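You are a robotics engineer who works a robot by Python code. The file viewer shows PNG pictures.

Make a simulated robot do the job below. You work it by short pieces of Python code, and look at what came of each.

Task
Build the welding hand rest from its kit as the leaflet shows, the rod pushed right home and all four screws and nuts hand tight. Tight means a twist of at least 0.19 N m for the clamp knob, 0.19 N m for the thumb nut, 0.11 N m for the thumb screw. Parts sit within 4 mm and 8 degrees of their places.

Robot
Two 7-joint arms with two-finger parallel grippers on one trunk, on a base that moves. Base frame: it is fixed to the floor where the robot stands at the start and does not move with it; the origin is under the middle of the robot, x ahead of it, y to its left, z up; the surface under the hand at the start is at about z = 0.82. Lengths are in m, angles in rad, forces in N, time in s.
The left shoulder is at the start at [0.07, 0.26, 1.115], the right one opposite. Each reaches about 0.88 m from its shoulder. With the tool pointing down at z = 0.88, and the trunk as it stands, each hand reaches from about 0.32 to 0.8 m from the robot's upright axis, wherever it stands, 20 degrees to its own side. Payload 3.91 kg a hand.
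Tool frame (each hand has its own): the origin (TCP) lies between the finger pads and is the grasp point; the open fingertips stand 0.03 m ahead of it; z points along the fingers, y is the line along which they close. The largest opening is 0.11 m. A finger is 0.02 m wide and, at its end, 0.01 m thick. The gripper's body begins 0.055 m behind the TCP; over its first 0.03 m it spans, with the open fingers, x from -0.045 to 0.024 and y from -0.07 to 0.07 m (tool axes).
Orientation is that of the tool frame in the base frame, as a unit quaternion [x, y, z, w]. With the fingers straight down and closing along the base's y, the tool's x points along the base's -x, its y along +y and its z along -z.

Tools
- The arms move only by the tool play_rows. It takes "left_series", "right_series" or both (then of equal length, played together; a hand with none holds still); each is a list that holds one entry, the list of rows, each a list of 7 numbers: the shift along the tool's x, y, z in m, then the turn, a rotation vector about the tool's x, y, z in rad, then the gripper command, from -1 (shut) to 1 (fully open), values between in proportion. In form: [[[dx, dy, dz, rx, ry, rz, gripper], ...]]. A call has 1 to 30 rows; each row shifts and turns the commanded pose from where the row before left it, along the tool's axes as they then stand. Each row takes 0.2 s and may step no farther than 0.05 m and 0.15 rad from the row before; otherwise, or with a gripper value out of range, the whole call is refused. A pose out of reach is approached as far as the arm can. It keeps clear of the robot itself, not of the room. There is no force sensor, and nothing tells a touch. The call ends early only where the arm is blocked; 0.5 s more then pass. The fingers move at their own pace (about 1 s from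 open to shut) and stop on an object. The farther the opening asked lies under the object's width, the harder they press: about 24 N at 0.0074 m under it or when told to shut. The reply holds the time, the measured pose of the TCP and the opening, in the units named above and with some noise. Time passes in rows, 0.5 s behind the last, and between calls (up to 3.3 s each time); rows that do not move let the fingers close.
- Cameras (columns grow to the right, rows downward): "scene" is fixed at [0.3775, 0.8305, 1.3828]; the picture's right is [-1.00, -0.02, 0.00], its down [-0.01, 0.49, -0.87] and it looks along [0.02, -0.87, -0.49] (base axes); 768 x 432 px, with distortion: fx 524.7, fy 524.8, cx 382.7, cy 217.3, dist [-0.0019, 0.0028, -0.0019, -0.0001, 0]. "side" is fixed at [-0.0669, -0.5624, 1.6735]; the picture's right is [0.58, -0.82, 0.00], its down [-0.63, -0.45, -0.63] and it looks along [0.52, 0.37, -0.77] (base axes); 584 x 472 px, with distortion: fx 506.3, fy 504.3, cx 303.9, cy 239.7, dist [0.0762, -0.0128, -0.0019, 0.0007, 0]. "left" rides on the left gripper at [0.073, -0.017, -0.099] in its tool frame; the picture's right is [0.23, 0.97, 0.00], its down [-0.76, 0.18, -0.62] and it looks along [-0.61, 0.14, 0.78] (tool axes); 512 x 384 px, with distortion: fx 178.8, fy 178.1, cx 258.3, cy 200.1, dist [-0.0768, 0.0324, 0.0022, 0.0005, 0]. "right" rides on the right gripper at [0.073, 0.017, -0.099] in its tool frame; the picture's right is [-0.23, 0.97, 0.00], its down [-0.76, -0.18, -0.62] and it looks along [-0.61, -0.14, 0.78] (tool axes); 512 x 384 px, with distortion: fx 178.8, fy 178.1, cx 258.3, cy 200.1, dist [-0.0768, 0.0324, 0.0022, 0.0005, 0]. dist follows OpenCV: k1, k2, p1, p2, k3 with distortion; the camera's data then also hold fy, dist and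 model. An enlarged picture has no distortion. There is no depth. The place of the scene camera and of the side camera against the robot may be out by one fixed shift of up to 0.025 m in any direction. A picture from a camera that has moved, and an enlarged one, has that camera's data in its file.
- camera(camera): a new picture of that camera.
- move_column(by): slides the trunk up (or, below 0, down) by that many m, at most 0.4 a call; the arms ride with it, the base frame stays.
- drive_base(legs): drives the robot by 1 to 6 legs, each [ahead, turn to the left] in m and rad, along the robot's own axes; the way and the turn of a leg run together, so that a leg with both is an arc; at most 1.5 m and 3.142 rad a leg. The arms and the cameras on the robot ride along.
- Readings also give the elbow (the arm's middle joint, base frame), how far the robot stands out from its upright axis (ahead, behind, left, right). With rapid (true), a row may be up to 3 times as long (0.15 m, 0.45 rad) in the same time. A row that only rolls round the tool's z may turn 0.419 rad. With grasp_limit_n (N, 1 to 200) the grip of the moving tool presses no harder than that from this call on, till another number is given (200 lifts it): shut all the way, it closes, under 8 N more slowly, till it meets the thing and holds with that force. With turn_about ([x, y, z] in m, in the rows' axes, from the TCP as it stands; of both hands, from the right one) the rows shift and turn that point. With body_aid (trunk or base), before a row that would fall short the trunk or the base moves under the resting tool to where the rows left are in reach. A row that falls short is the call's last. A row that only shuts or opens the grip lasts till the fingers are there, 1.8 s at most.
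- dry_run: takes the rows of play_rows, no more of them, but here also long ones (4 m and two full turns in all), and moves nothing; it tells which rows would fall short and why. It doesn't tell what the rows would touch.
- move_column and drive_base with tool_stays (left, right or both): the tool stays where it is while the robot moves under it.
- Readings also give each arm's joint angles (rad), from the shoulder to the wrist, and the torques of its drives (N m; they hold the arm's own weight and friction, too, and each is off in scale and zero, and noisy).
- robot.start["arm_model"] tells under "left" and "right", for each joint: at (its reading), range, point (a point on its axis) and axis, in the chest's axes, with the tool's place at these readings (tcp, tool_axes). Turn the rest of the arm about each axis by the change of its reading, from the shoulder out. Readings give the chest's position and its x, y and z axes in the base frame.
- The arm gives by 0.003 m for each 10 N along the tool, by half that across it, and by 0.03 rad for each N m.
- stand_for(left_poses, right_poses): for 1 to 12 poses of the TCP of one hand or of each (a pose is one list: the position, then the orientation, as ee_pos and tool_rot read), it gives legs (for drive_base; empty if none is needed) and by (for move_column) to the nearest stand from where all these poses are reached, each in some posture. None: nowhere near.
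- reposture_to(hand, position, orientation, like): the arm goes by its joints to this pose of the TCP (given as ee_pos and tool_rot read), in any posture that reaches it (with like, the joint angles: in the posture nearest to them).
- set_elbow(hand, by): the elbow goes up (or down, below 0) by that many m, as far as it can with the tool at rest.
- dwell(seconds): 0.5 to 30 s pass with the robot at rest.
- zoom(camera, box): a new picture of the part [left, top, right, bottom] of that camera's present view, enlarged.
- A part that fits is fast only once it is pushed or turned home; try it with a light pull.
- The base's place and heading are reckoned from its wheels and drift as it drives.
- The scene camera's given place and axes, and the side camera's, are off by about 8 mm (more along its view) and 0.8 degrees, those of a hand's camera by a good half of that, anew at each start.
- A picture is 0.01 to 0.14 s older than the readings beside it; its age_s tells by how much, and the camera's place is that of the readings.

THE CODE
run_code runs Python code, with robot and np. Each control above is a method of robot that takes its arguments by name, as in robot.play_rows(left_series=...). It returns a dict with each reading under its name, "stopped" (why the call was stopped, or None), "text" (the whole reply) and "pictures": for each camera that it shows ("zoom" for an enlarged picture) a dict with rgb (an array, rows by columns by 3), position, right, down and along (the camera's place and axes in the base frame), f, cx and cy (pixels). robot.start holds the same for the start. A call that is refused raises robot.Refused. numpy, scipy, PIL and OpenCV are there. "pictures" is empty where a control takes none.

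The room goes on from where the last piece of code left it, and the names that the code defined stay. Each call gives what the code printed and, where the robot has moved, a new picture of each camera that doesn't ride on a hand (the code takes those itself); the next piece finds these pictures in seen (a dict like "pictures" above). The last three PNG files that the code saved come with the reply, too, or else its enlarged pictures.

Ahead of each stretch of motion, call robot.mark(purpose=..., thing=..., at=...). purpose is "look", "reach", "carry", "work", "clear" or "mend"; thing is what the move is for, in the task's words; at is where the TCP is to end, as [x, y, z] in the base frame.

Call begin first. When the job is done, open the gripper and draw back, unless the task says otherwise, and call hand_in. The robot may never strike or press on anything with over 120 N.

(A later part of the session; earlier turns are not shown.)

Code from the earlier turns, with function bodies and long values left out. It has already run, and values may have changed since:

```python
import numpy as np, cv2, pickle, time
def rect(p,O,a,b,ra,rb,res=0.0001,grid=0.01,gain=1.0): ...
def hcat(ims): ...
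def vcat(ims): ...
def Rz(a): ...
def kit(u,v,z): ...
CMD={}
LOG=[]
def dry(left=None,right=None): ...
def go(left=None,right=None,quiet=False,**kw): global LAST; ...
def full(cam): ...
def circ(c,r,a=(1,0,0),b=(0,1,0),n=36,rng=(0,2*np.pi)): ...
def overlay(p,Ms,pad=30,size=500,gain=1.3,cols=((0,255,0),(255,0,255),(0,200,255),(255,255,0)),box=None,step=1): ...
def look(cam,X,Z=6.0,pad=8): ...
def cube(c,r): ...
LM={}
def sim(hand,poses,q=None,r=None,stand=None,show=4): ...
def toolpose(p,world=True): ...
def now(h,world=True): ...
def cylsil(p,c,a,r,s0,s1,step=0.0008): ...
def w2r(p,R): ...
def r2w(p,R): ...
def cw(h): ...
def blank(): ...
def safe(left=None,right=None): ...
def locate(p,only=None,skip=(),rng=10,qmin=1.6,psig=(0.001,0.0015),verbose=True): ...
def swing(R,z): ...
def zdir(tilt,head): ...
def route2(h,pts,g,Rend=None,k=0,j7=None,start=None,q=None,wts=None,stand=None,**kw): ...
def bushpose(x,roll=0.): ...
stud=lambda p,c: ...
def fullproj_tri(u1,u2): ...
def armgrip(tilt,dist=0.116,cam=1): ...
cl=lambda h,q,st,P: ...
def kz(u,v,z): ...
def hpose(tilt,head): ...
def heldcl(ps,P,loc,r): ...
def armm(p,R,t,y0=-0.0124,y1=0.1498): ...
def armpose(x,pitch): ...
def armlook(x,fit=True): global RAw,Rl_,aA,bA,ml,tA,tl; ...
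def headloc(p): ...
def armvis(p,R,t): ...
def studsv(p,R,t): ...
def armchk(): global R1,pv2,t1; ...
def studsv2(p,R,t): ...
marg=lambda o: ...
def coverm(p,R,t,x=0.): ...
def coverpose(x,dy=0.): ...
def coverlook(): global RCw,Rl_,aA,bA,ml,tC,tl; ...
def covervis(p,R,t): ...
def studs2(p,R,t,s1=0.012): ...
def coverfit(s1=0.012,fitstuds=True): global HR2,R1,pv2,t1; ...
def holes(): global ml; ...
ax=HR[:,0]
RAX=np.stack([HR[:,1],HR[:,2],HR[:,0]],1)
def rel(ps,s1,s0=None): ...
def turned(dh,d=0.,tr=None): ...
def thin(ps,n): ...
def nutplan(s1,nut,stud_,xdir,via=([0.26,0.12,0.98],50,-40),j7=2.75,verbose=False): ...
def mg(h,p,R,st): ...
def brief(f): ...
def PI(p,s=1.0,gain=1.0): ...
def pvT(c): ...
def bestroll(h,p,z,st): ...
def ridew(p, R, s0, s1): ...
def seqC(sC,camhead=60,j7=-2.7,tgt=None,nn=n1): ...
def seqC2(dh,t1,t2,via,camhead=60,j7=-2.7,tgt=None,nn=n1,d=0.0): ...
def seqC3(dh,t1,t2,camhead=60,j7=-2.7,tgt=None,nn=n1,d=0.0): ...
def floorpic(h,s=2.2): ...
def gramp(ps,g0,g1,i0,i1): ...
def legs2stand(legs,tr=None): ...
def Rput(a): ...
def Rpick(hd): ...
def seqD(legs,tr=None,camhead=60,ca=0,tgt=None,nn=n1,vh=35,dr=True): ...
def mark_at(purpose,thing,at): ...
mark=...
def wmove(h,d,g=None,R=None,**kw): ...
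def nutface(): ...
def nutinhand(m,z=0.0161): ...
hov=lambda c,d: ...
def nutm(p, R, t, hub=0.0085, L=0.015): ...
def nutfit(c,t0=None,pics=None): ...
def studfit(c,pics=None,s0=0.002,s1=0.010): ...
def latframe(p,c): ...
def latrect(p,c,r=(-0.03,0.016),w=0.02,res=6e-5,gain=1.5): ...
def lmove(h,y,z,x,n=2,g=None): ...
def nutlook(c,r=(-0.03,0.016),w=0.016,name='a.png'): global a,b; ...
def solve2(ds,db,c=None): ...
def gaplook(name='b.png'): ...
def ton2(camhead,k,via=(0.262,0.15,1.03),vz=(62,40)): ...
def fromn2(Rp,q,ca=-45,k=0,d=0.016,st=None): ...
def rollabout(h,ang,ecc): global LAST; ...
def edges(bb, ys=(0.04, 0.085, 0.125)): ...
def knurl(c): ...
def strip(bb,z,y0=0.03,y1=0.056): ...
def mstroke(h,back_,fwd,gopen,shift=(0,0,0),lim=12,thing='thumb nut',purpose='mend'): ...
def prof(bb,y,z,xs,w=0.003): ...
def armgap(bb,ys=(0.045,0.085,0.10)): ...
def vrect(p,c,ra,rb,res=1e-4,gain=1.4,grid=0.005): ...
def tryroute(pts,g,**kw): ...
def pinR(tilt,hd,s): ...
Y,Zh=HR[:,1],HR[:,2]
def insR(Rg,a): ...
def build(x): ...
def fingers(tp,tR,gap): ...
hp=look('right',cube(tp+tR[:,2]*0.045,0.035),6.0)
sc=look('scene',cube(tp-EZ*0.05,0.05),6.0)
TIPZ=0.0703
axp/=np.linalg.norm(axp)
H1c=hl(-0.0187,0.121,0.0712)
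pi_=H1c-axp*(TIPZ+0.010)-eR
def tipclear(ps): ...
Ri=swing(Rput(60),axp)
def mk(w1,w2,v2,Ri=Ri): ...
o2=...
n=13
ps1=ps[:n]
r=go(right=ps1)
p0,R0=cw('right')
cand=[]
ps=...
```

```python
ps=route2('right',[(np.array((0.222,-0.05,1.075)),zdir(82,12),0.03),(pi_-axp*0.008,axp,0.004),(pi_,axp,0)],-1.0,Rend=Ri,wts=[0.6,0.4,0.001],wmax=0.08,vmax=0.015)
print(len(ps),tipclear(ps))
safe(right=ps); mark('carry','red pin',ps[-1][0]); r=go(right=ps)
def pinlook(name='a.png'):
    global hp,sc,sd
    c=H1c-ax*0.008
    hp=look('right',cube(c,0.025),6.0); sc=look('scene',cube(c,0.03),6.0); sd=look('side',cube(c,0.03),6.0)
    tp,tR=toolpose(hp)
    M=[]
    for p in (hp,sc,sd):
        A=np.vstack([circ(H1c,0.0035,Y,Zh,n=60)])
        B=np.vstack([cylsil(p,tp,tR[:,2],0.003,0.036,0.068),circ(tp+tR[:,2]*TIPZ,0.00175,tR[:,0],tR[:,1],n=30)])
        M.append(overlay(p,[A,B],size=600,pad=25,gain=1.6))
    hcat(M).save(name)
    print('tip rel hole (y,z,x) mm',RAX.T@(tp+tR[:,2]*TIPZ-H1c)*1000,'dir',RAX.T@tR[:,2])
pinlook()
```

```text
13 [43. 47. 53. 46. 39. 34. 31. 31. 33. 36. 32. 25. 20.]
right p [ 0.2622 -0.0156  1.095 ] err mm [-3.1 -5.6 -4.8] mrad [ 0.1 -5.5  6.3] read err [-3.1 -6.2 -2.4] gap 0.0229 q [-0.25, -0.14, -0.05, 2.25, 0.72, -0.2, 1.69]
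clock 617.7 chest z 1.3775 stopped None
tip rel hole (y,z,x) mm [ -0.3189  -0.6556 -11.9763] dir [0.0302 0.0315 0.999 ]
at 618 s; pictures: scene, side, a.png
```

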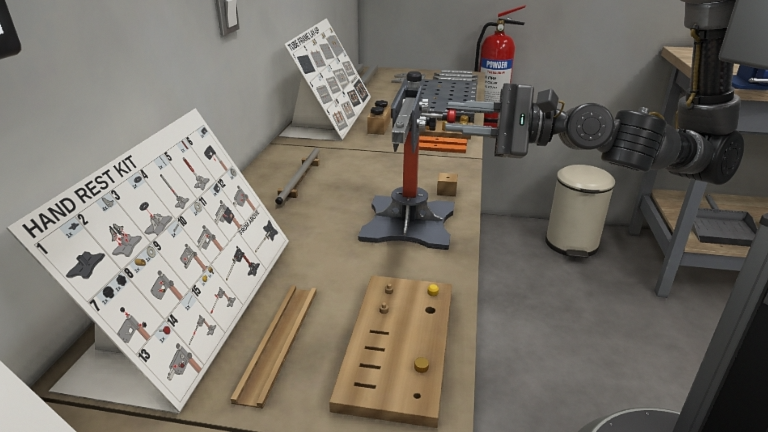

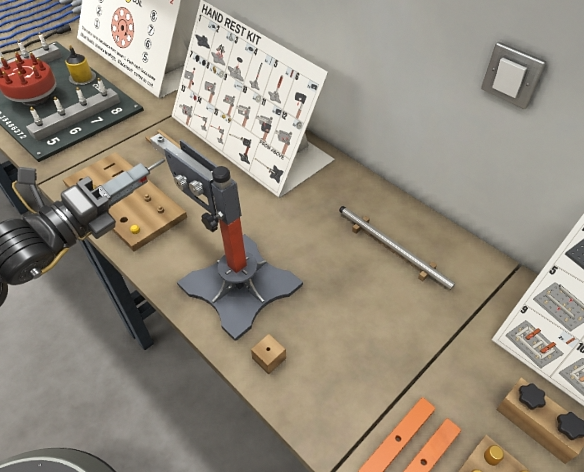

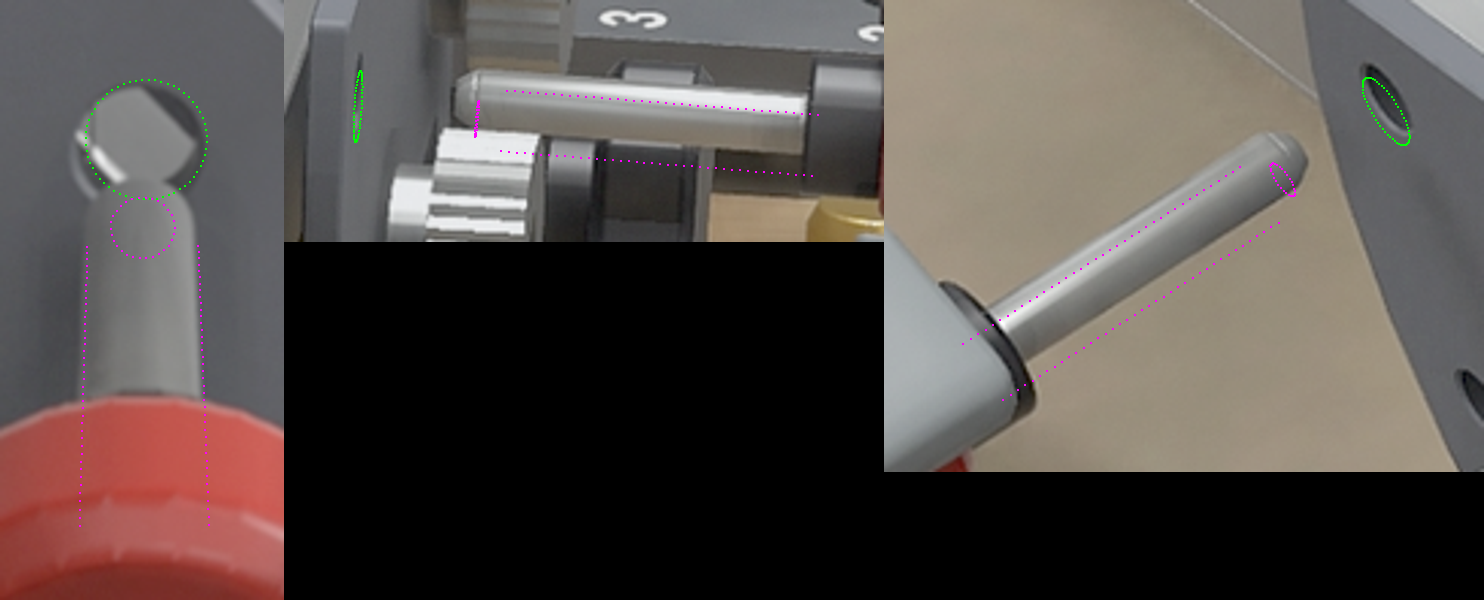

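```python
print(brief(latframe)); print(brief(latrect)); print(brief(solve2))
def pl2(name='b.png',r=(-0.048,0.042)):
    global sc,sd
    c=H1c
    sc=look('scene',cube(c,0.04),6.0); sd=look('side',cube(c,0.035),6.0)
    ims=[]
    for p in (sc,sd):
        d=c-np.array(p['position']); n=np.cross(ax,d); n/=np.linalg.norm(n)
        if n[2]<0: n=-n
        ims.append(rect(p,c,ax,n,r,(-0.012,0.012),res=6e-5,grid=0.002,gain=1.9)); print('n',np.round(RAX.T@n,3),'d',np.round(RAX.T@d/np.linalg.norm(d),3))
    vcat(ims).save(name)
pl2()
```

```text
np .array + NULL|self cpose + NULL p C1 1 [] C1 =cam, cam; c {-} =v, v; ax v ax {@} {*} {-} =v, v; np .linalg .norm + NULL|self v C1 {/=} =v; np .cross + NULL|self ax v C2 =w; np .stack + NULL|self w np .cross + NULL|self ax w C2 ax build_list(3) 1 C2 RET
latframe + NULL p, c C2 =F; rect + NULL p, c ax F None None build_slic(2) 0 build_tupl(2) [] r, w unary_nega w build_tupl(2) res 0.002 gain ('res', 'grid', 'gain') C9 RET
c pop_jump_i pv jump_forwa c =c; np .array + NULL|self a b build_tupl(2) get_iter p swap build_list(0) swap get_iter for_iter =p; RAX .T latframe + NULL p, c C2 None None build_slic(2) 0 build_tupl(2) [] {@} None 2 binary_sli list_appen jump_backw end_for pop_top swap =p; C1 =A; np .round + NULL|self np .linalg .solve + NULL|self A, ds db build_list(2) C2 2 C2 RET swap pop_top swap =p; reraise
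n [-0.334  0.943 -0.   ] d [-0.936 -0.331  0.116]
n [0.677 0.736 0.   ] d [ 0.688 -0.634  0.353]
at 618 s; pictures: b.png
```

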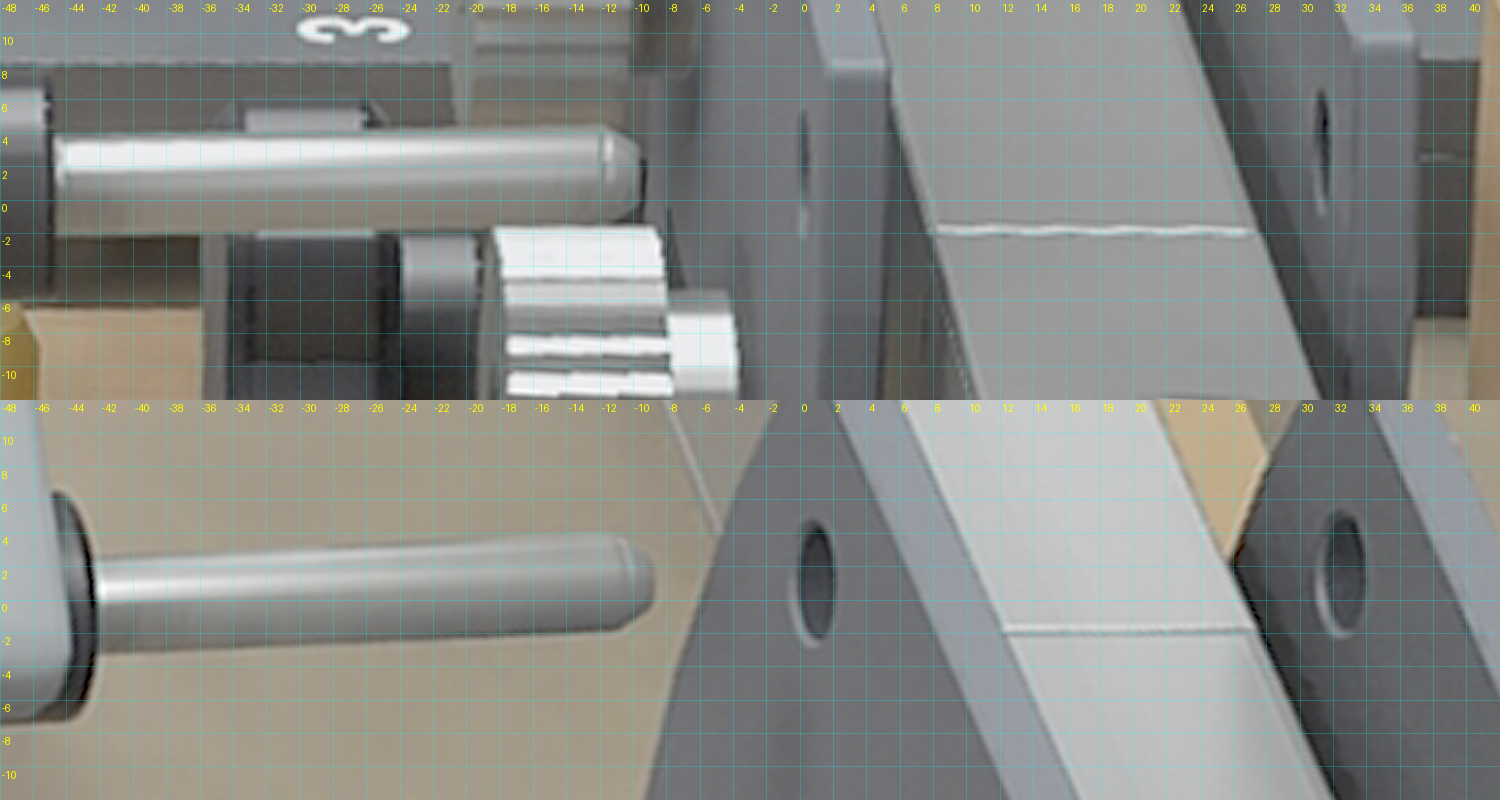

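```python
def pinmove(dy,dz,dx,sy=0,sz=0,piv=0.08,n=3):
    p,R=cw('right'); c=p+R[:,2]*piv
    z=R[:,2]+Y*sy+Zh*sz; z/=np.linalg.norm(z); R2=swing(R,z)
    p2=c-z*piv+Y*dy*1e-3+Zh*dz*1e-3+z*dx*1e-3
    out=[]
    for i in range(1,n+1):
        t=i/n; zi=R[:,2]*(1-t)+z*t; zi/=np.linalg.norm(zi)
        out.append((*w2r(p+(p2-p)*t,swing(R,zi)),-1.0))
    return out
ps=pinmove(-0.64,-0.31,5.5,-0.049,0.003)
safe(right=ps); mark('carry','red pin',ps[-1][0]); r=go(right=ps); pl2('c.png')
```

```text
right p [ 0.2692 -0.0135  1.0969] err mm [-2.1 -5.6 -2.4] mrad [ 5.  -0.9  6.1] read err [-4.1 -5.6 -2.4] gap 0.0229 q [-0.21, -0.17, -0.04, 2.22, 0.75, -0.18, 1.66]
clock 618.8 chest z 1.3774 stopped None
n [-0.334  0.943 -0.   ] d [-0.936 -0.331  0.116]
n [0.677 0.736 0.   ] d [ 0.688 -0.634  0.353]
at 619 s; pictures: scene, side, c.png
```

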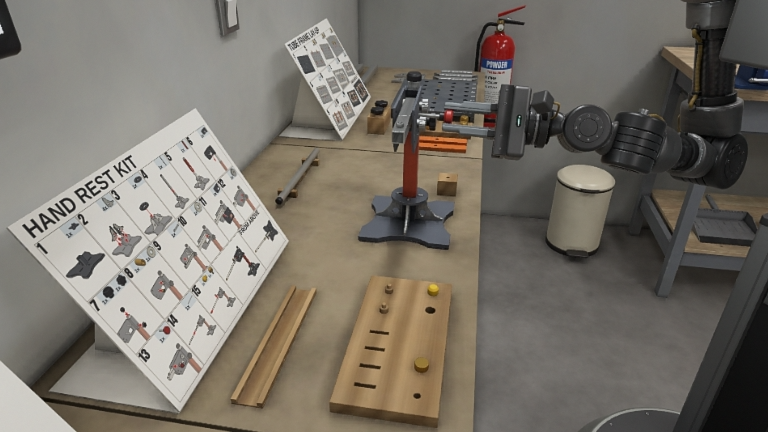

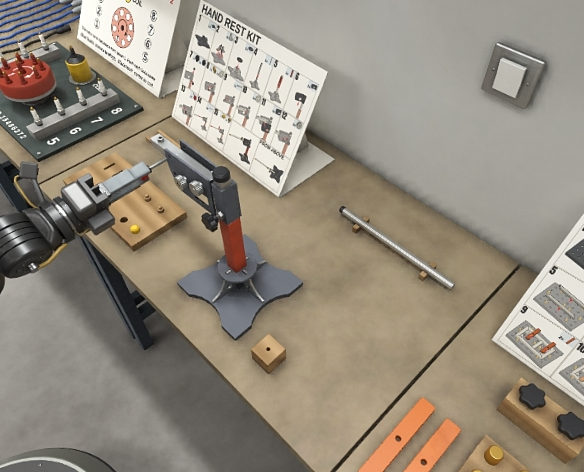

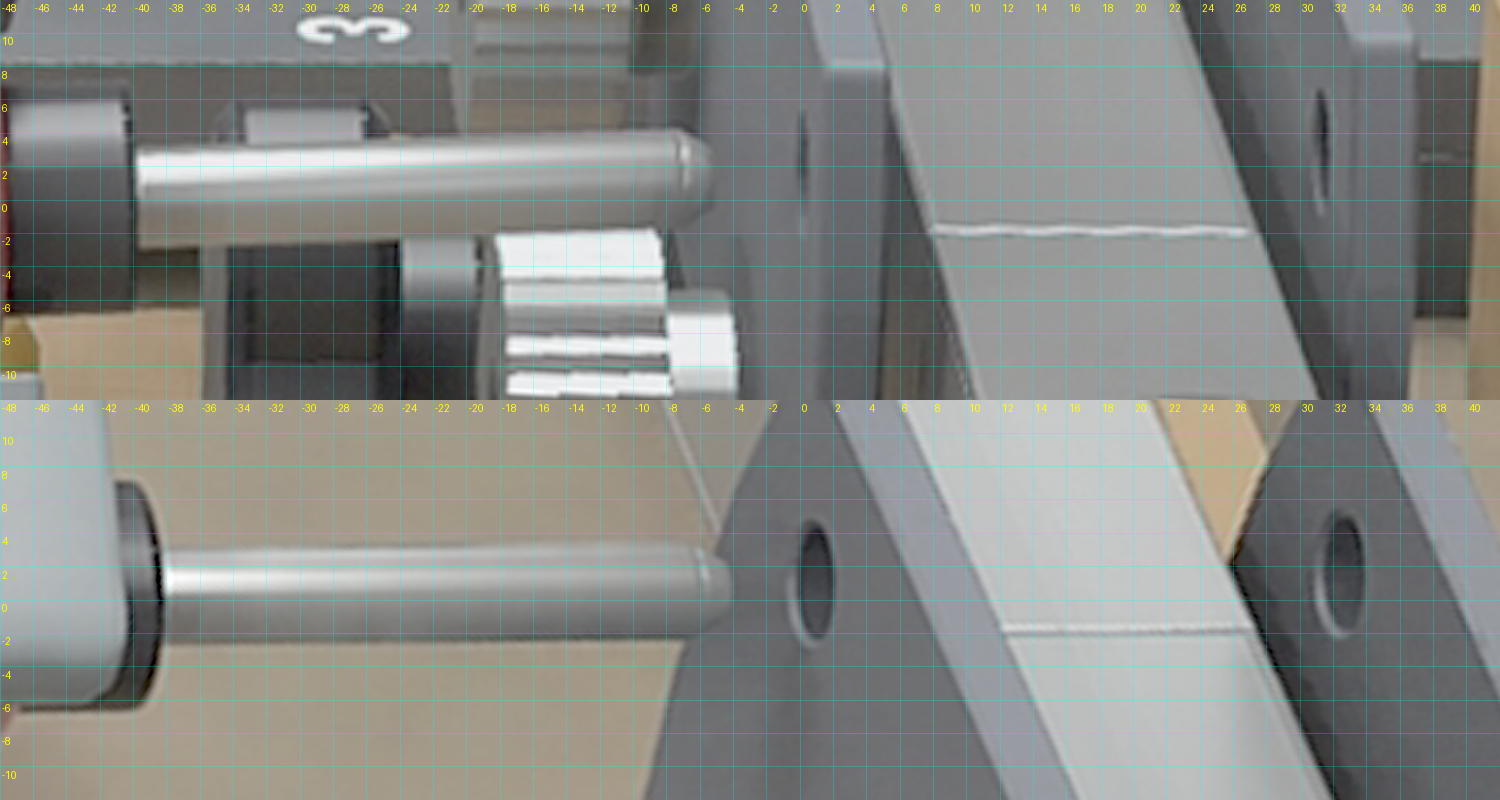

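```python
ps=pinmove(0.4,0.15,32.5,n=10)
# take the small side shift in the first row
p,R=cw('right'); z=R[:,2]; lat=(Y*0.4+Zh*0.15)*1e-3
ps=[(*w2r(p+lat+z*s*1e-3,R),-1.0) for s in (2,4,6,8,11,15,19,23,27,30,32.5)]
safe(right=ps); mark('work','red pin',ps[-1][0]); r=go(right=ps); print(r['right_joint torques']); pl2('a.png',(-0.04,0.05))
```

```text
right p [ 0.298  -0.0208  1.0968] err mm [-5.2 -6.5 -3.5] mrad [ 4.  -5.8  5.1] read err [-4.8 -5.3 -1.9] gap 0.0229 q [-0.14, -0.13, 0.0, 2.17, 0.74, -0.22, 1.7]
clock 621.4 chest z 1.378 stopped None
[8.6, 0.73, 0.17, 4.8, -0.38, 0.99, 0.18]
n [-0.334  0.943 -0.   ] d [-0.936 -0.331  0.116]
n [0.677 0.736 0.   ] d [ 0.688 -0.634  0.353]
at 621 s; pictures: scene, side, a.png
```

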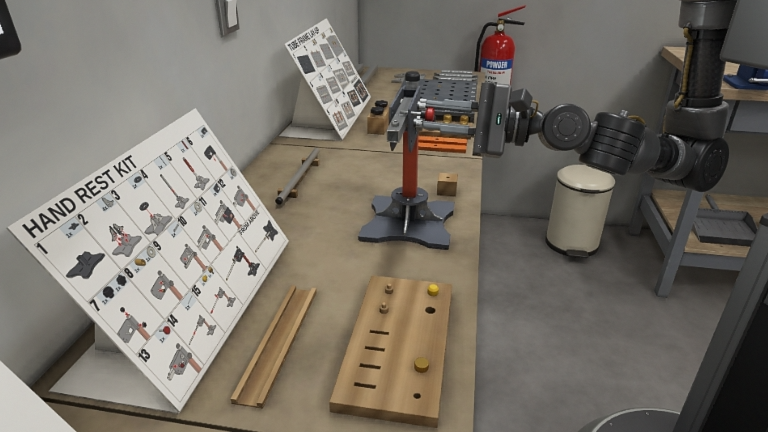

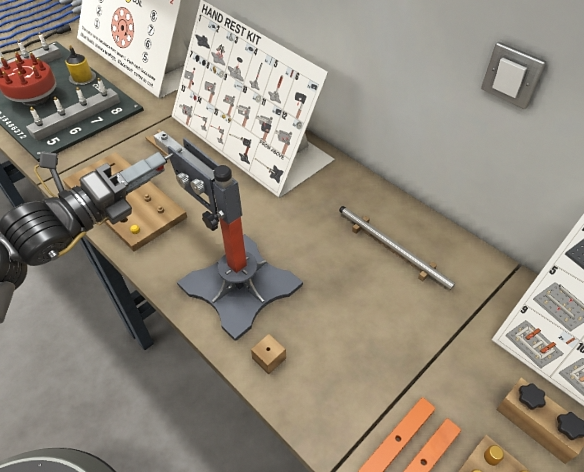

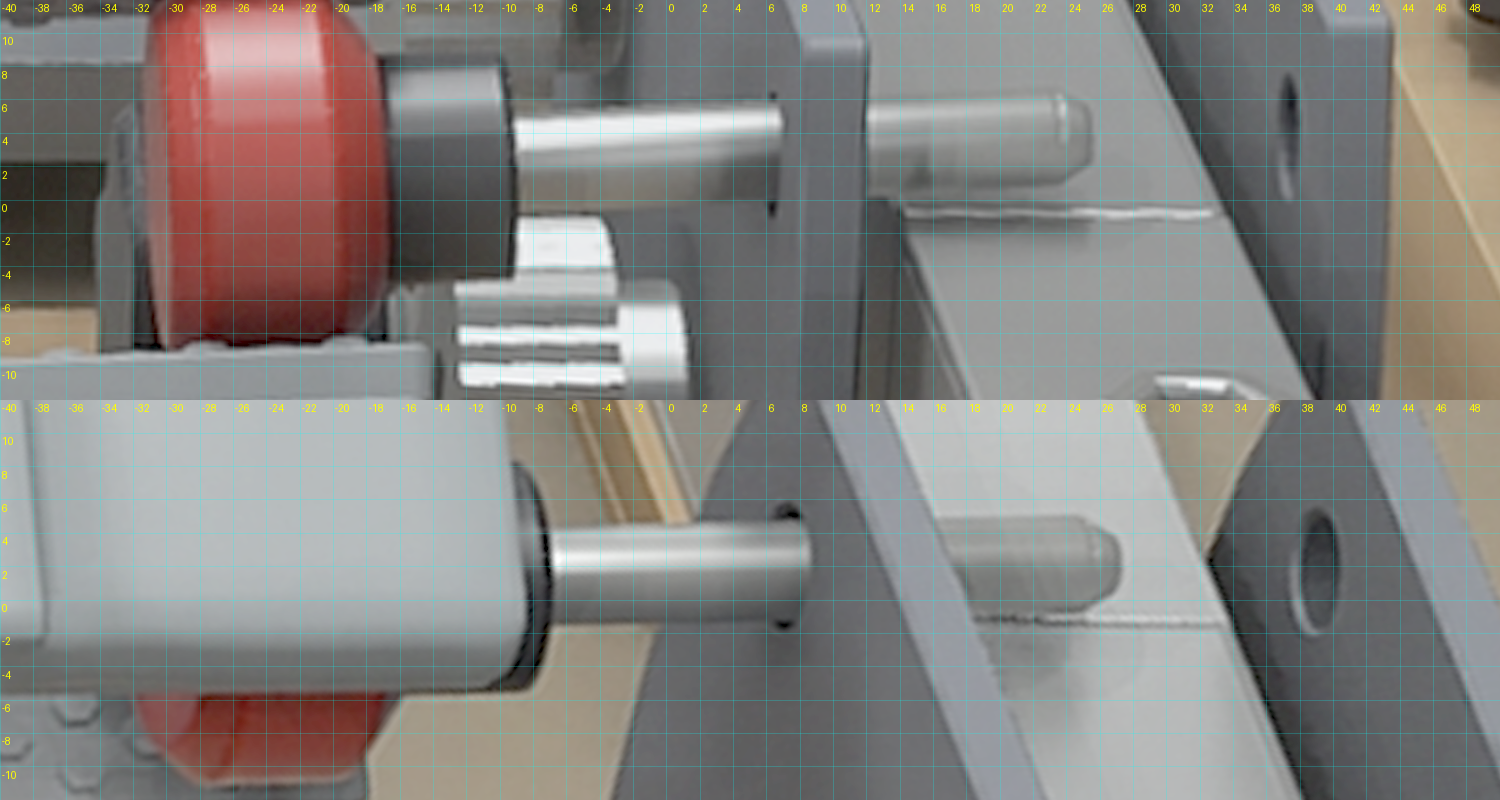

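```python
print(brief(locate)[:900])
sdf=full('side'); scf=full('scene')
for cam in ('side','scene'):
    p=look(cam,cube(kit(0,0,0),0.10),3.0)
    print(cam, locate(p,only=['bc+1+1','bc+1-1','bc-1+1','bc-1-1'],rng=30))
for e in LOG[-4:]: print(e[0]['right_joint torques'],e[0]['right_joint angles'])
bb,j1,j2=gaplook(); j1.save('b.png')
```

```text
p .pop + NULL|self 'dp' None C2 pop_top p PICS '_t' =; collect + NULL '_t' rng, qmin only, skip ('rng', 'qmin', 'only', 'skip') C5 =o; OB2 .pop + NULL|self '_t' C1 pop_top PICS .pop + NULL|self '_t' C1 pop_top list + NULL o C1 =ns; np .array + NULL|self ns get_iter n swap build_list(0) swap get_iter for_iter =n; LM n [] 0 [] list_appen jump_backw end_for pop_top swap =n; C1 =X; np .array + NULL|self ns get_iter n swap build_list(0) swap get_iter for_iter =n, o; n [] list_appen jump_backw end_for pop_top swap =n; C1 =uv; (False,) X p psig uv build_tupl(4) <code> make_funct set_functi set_functi =res; least_squares + NULL res np .zeros + NULL|self 6 C1 0.001 ('x_scale',) C3 =s, s; .x p 'dp' =; verbose to_bool pop_jump_i print + NULL 'locate dp' np .round + NULL|self s .x 1000 {*} 1 C2 dict + NULL zip + NULL ns np .round + NULL|self np .linalg .norm + NULL|self res s .x True C2 1 ('axis',) 
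locate dp [-0.2 -0.3  0.1 -0.  -0.1  0. ] {'bc+1-1': 0.1, 'bc-1+1': 0.2, 'bc-1-1': 0.4}
side [-0.0002 -0.0003  0.0001 -0.     -0.0001  0.    ]
locate dp [-0.1 -0.  -0.   0.1  0.1 -0.2] {'bc+1+1': 14.7, 'bc+1-1': 0.0, 'bc-1+1': 15.0, 'bc-1-1': 15.8}
scene [-0.0001 -0.     -0.      0.0001  0.0001 -0.0002]
[-5.52, 6.39, 3.31, 4.75, 1.1, 1.13, 0.15] [-0.634, 0.108, 0.852, 2.32, -0.698, -0.23, 2.311]
[4.1, -0.87, -0.58, 5.84, -0.52, 1.17, 0.19] [-0.251, -0.136, -0.049, 2.248, 0.723, -0.204, 1.691]
[6.18, -2.31, -1.52, 5.03, -0.48, 1.36, 0.18] [-0.213, -0.173, -0.042, 2.222, 0.752, -0.178, 1.658]
[8.6, 0.73, 0.17, 4.8, -0.38, 0.99, 0.18] [-0.145, -0.126, 0.005, 2.166, 0.742, -0.223, 1.698]
at 621 s; pictures: b.png
```

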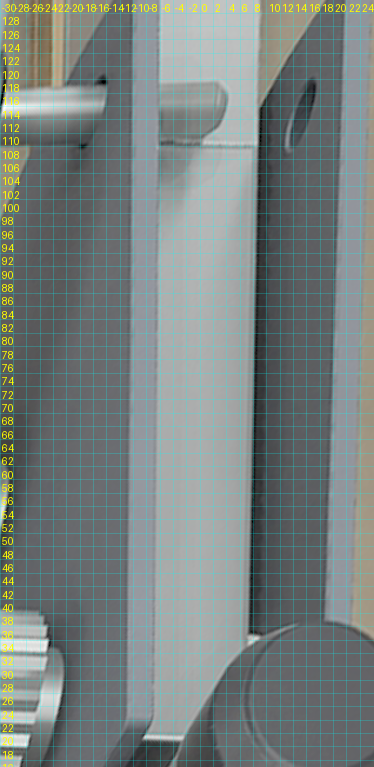

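```python
ps=pinmove(-0.2,-1.0,2.0,-0.02,-0.02,piv=0.052,n=2)
p,R,g=ps[-1]; ps+=[(p+R[:,2]*s*1e-3,R,g) for s in (2,4,6,8)]
safe(right=ps); mark('work','red pin',ps[-1][0]); r=go(right=ps); print(r['right_joint torques']); pl2('c.png',(-0.04,0.05))
```

```text
right p [ 0.3049 -0.0202  1.0986] err mm [-8.2 -4.5 -1.8] mrad [ -3.7 -11.   12.1] read err [-7.3 -3.  -1.6] gap 0.0229 q [-0.11, -0.13, 0.02, 2.15, 0.75, -0.24, 1.68]
clock 622.9 chest z 1.3771 stopped None
[9.65, 1.59, 0.79, 4.33, -0.21, 0.94, 0.16]
n [-0.334  0.943 -0.   ] d [-0.936 -0.331  0.116]
n [0.677 0.736 0.   ] d [ 0.688 -0.634  0.353]
at 623 s; pictures: scene, side, c.png
```

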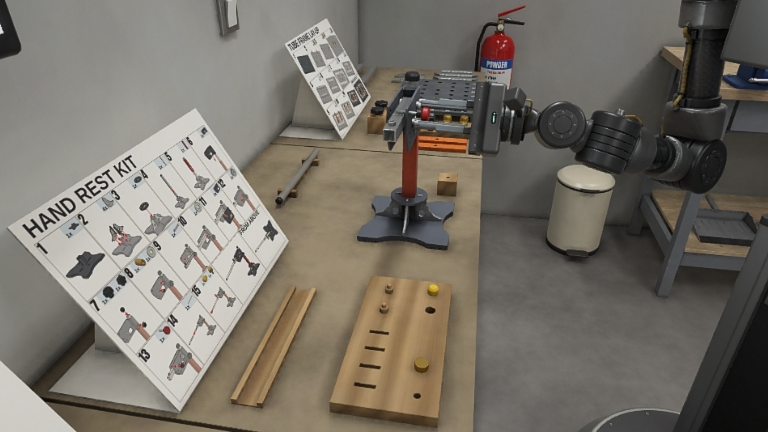

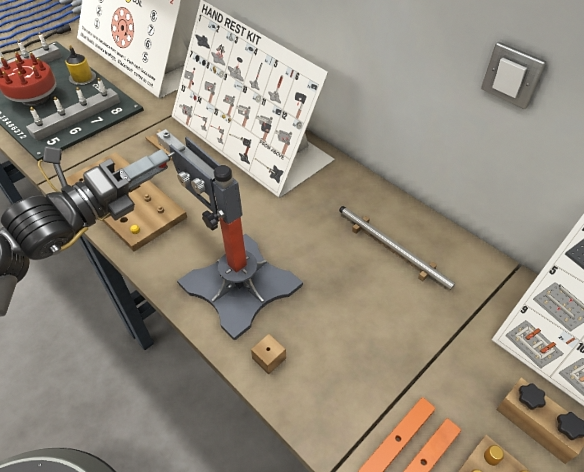

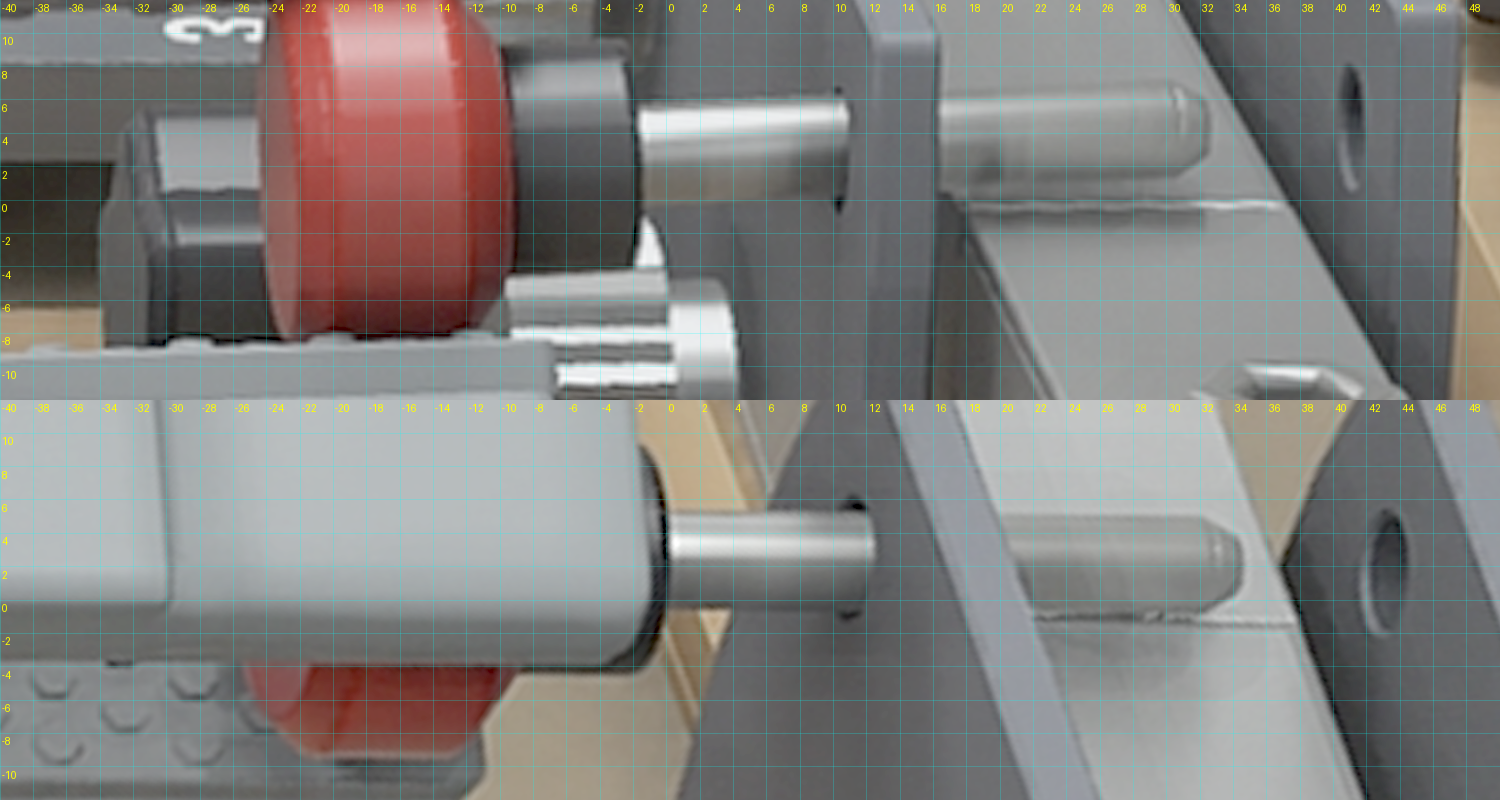

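```python
ims=[]
for cam in ('side','scene'):
    p=look(cam,cube(kit(0,0,0),0.10),3.0)
    print(cam, locate(p,only=['bc+1+1','bc+1-1','bc-1+1','bc-1-1'],rng=12,verbose=True))
    p.pop('dp',None)
    M=[circ(LM[n][0],0.002) for n in ['bc+1+1','bc+1-1','bc-1+1','bc-1-1']]
    ims.append(overlay(p,[np.vstack(M)],size=800))
hcat(ims).save('a.png')
hp=look('right',cube(H1c+ax*0.01,0.03),6.0); PI(hp,1.3,1.3).save('b.png')
```

```text
locate dp [ 0.  -0.1  0.  -0.3 -0.3  0.5] {'bc+1-1': 0.1, 'bc-1+1': 4.0, 'bc-1-1': 3.7}
side [ 0.     -0.0001  0.     -0.0003 -0.0003  0.0005]
locate dp [-0.2 -0.1 -0.1  0.1  0.7  0.5] {'bc+1+1': 3.1, 'bc+1-1': 0.1, 'bc-1+1': 4.3, 'bc-1-1': 1.8}
scene [-0.0002 -0.0001 -0.0001  0.0001  0.0007  0.0005]
at 623 s; pictures: a.png, b.png
```

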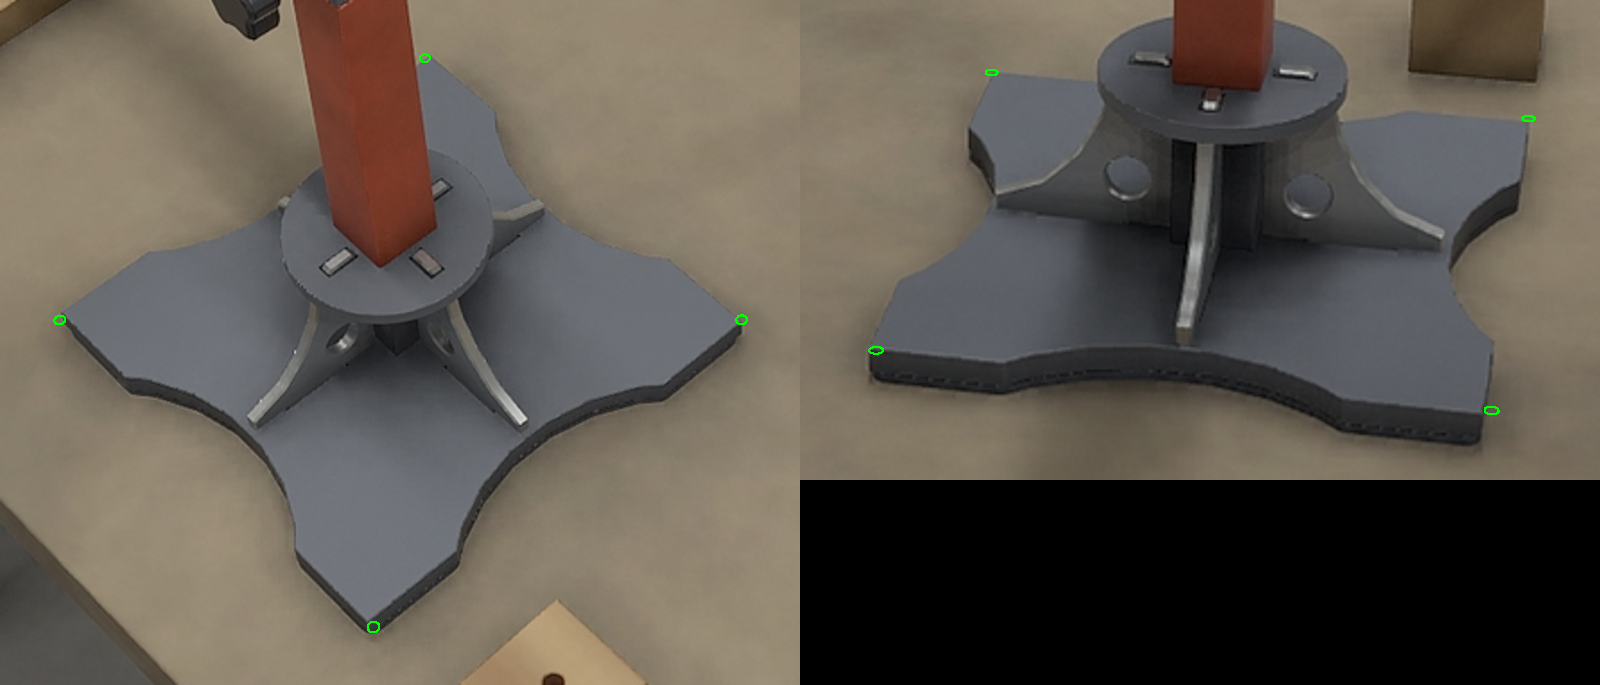

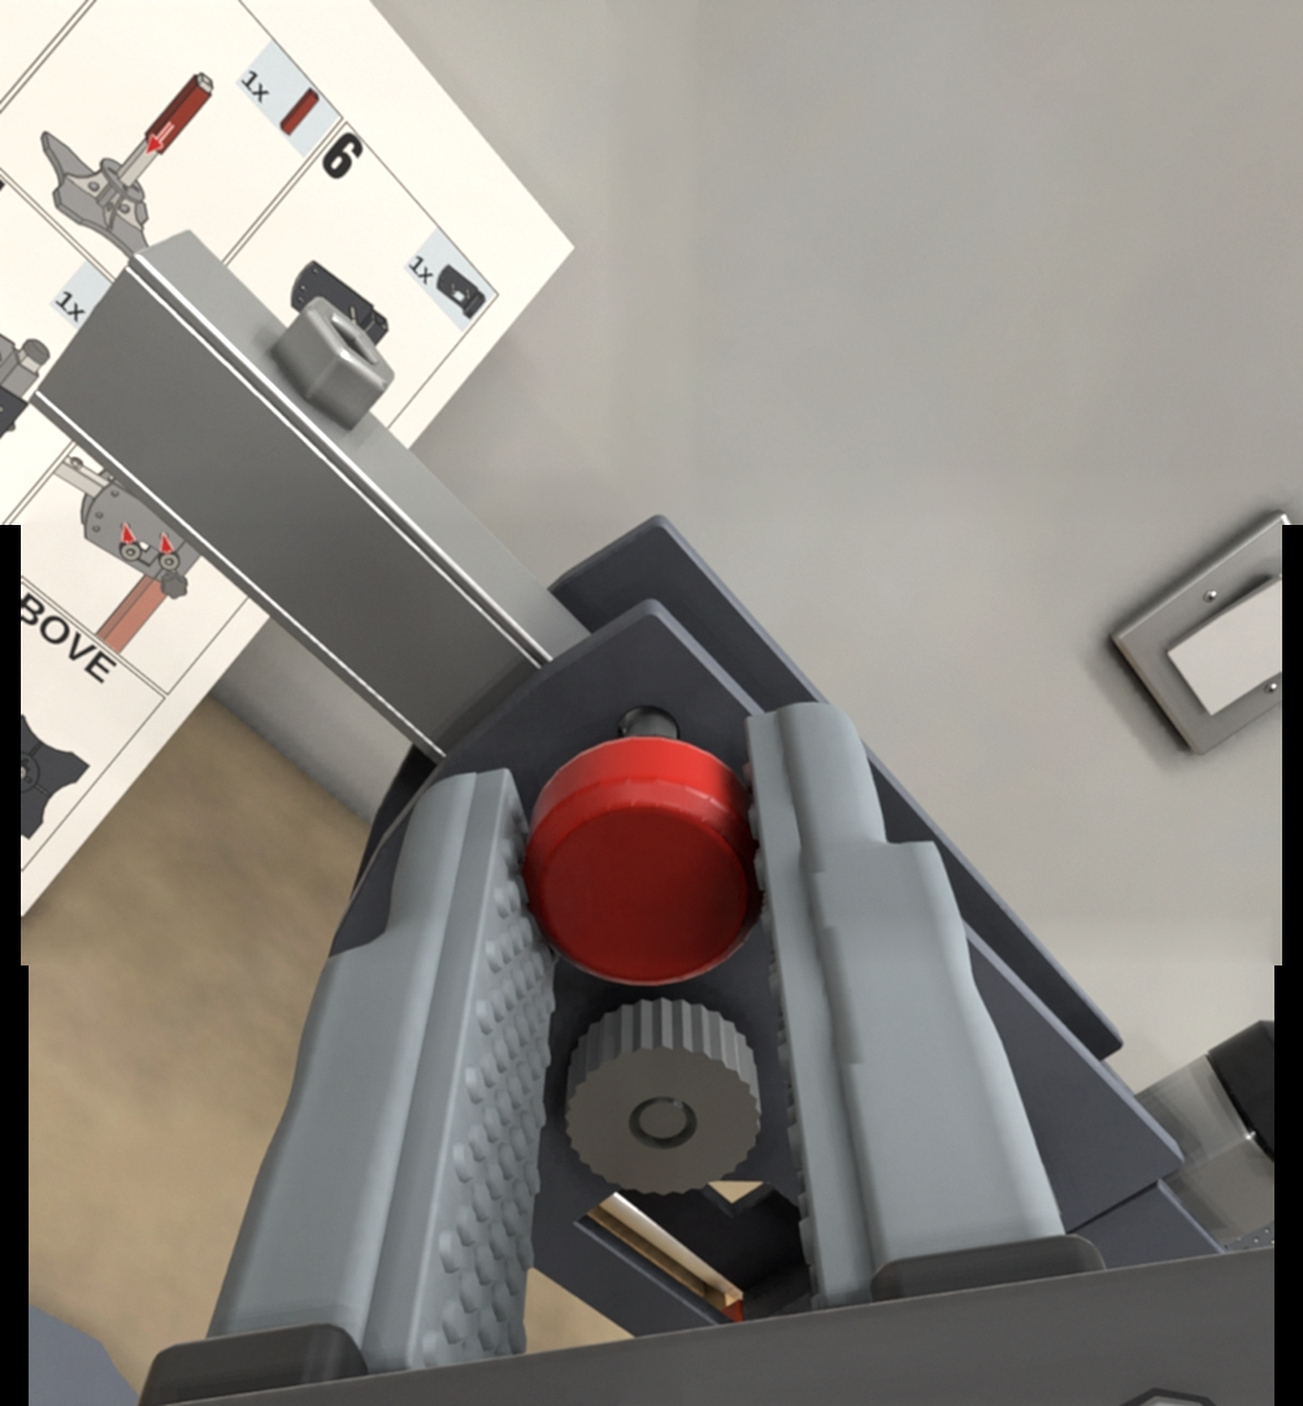

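```python
tp,tR=now('right'); print('dir FK',RAX.T@tR[:,2],'cmd',RAX.T@cw('right')[1][:,2])
p,R=cw('right')
ps=[(*w2r(p-R[:,2]*s*1e-3+(Y*0.5)*1e-3*s/12,R),-1.0) for s in (3,6,9,12)]
safe(right=ps); mark('mend','red pin',ps[-1][0]); r=go(right=ps); print(r['right_joint torques']); pl2('a.png',(-0.04,0.05))
tp,tR=now('right'); print('dir FK',RAX.T@tR[:,2])
p=look('side',cube(kit(0,0,0),0.10),3.0); locate(p,only=['bc+1+1','bc+1-1','bc-1+1','bc-1-1'],rng=12)
```

```text
dir FK [-0.033   0.0206  0.9992] cmd [-0.045   0.009   0.9989]
right p [ 0.2987 -0.0176  1.0972] err mm [-2.7 -5.1 -3.1] mrad [-1.6 -6.6 11.8] read err [-2.  -5.4 -3.5] gap 0.0229 q [-0.13, -0.14, 0.01, 2.17, 0.75, -0.24, 1.67]
clock 624.0 chest z 1.3769 stopped None
[6.3, -1.14, -0.72, 5.13, -0.18, 0.98, 0.17]
n [-0.334  0.943 -0.   ] d [-0.936 -0.331  0.116]
n [0.677 0.736 0.   ] d [ 0.688 -0.634  0.353]
dir FK [-0.0333  0.0159  0.9993]
locate dp [ 0.  -0.1  0.  -0.3 -0.3  0.5] {'bc+1-1': 0.1, 'bc-1+1': 4.3, 'bc-1-1': 4.1}
at 624 s; pictures: scene, side, a.png
```

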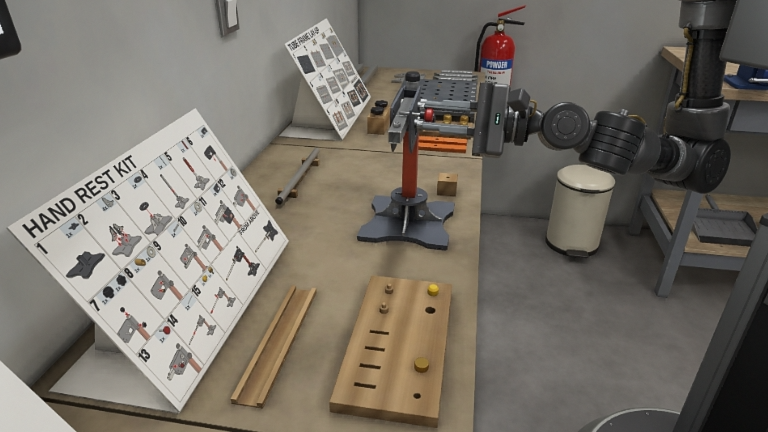

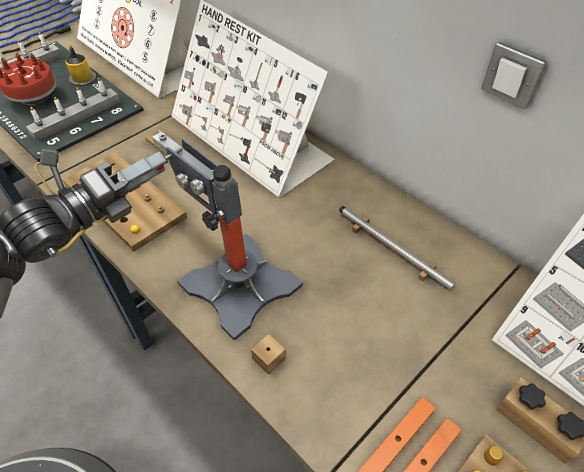

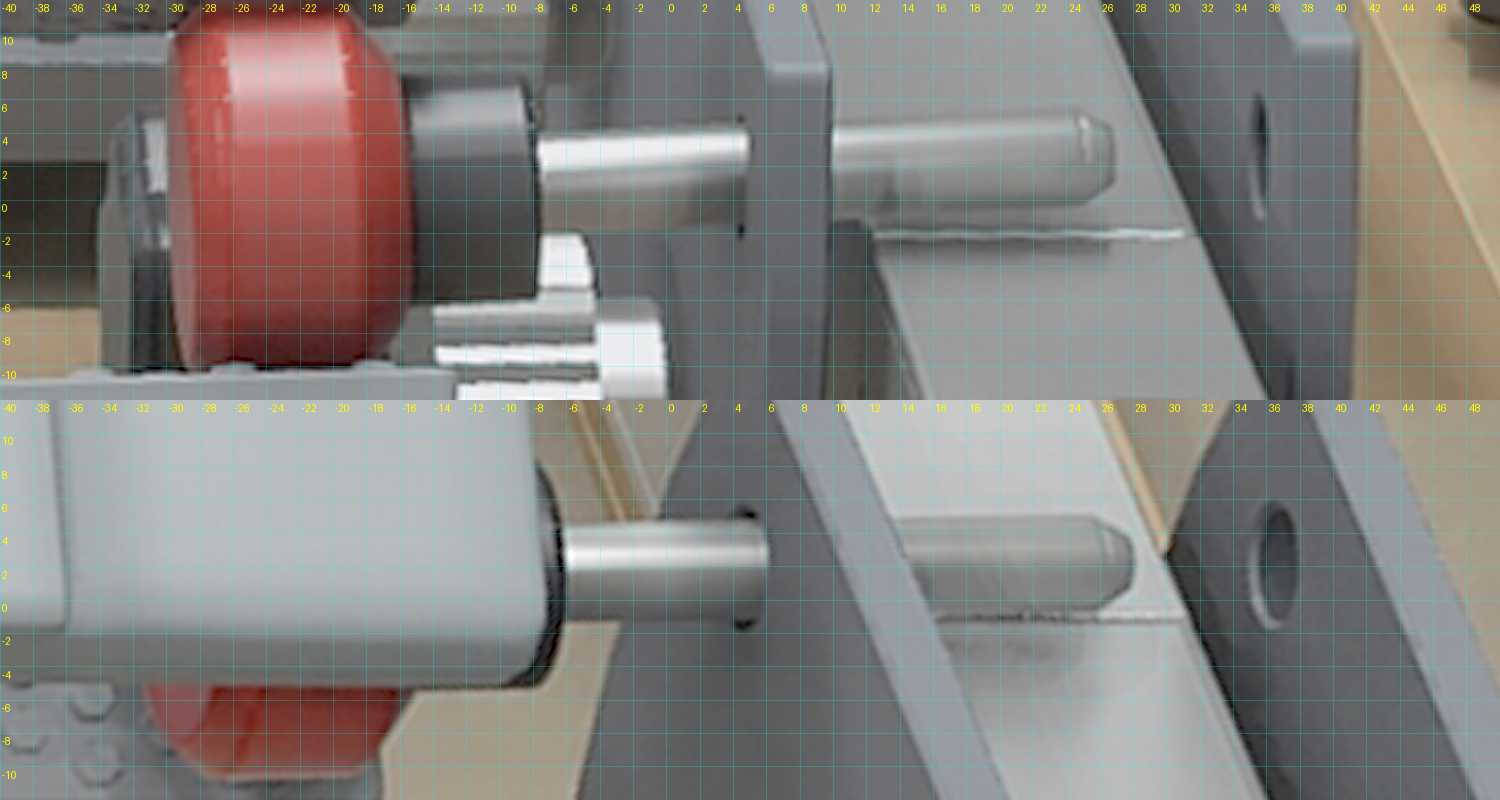

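```python
def twistin(ang,adv,pre=0.0,start=None):
    p,R,g=start or CMD['right']; n=int(np.ceil(abs(ang)/0.148)); z=R[:,2]
    return [(p+z*(pre+adv*(i+1)/n)*1e-3,R@Rz(ang*(i+1)/n),g) for i in range(n)]
ps=pinmove(0,0,2.0,0.005,0.024,piv=0.0215,n=2)
ps+=twistin(-2.2,5.0,start=ps[-1])
safe(right=ps); mark('work','red pin',ps[-1][0]); r=go(right=ps); print(r['right_joint torques']); pl2('c.png',(-0.04,0.05))
tp,tR=now('right'); print('dir FK',RAX.T@tR[:,2])
```

```text
right p [ 0.303  -0.018   1.0978] err mm [-5.3 -3.8 -2.2] mrad [-5.4 -8.8  8.1] read err [-5.6 -3.7 -2.9] gap 0.0229 q [-0.12, -0.03, -0.1, 2.14, 0.89, -0.22, -0.49]
clock 627.8 chest z 1.3769 stopped None
[6.35, 1.14, 0.54, 4.23, -0.08, 0.82, 0.17]
n [-0.334  0.943 -0.   ] d [-0.936 -0.331  0.116]
n [0.677 0.736 0.   ] d [ 0.688 -0.634  0.353]
dir FK [-0.0319  0.0428  0.9986]
at 628 s; pictures: scene, side, c.png
```

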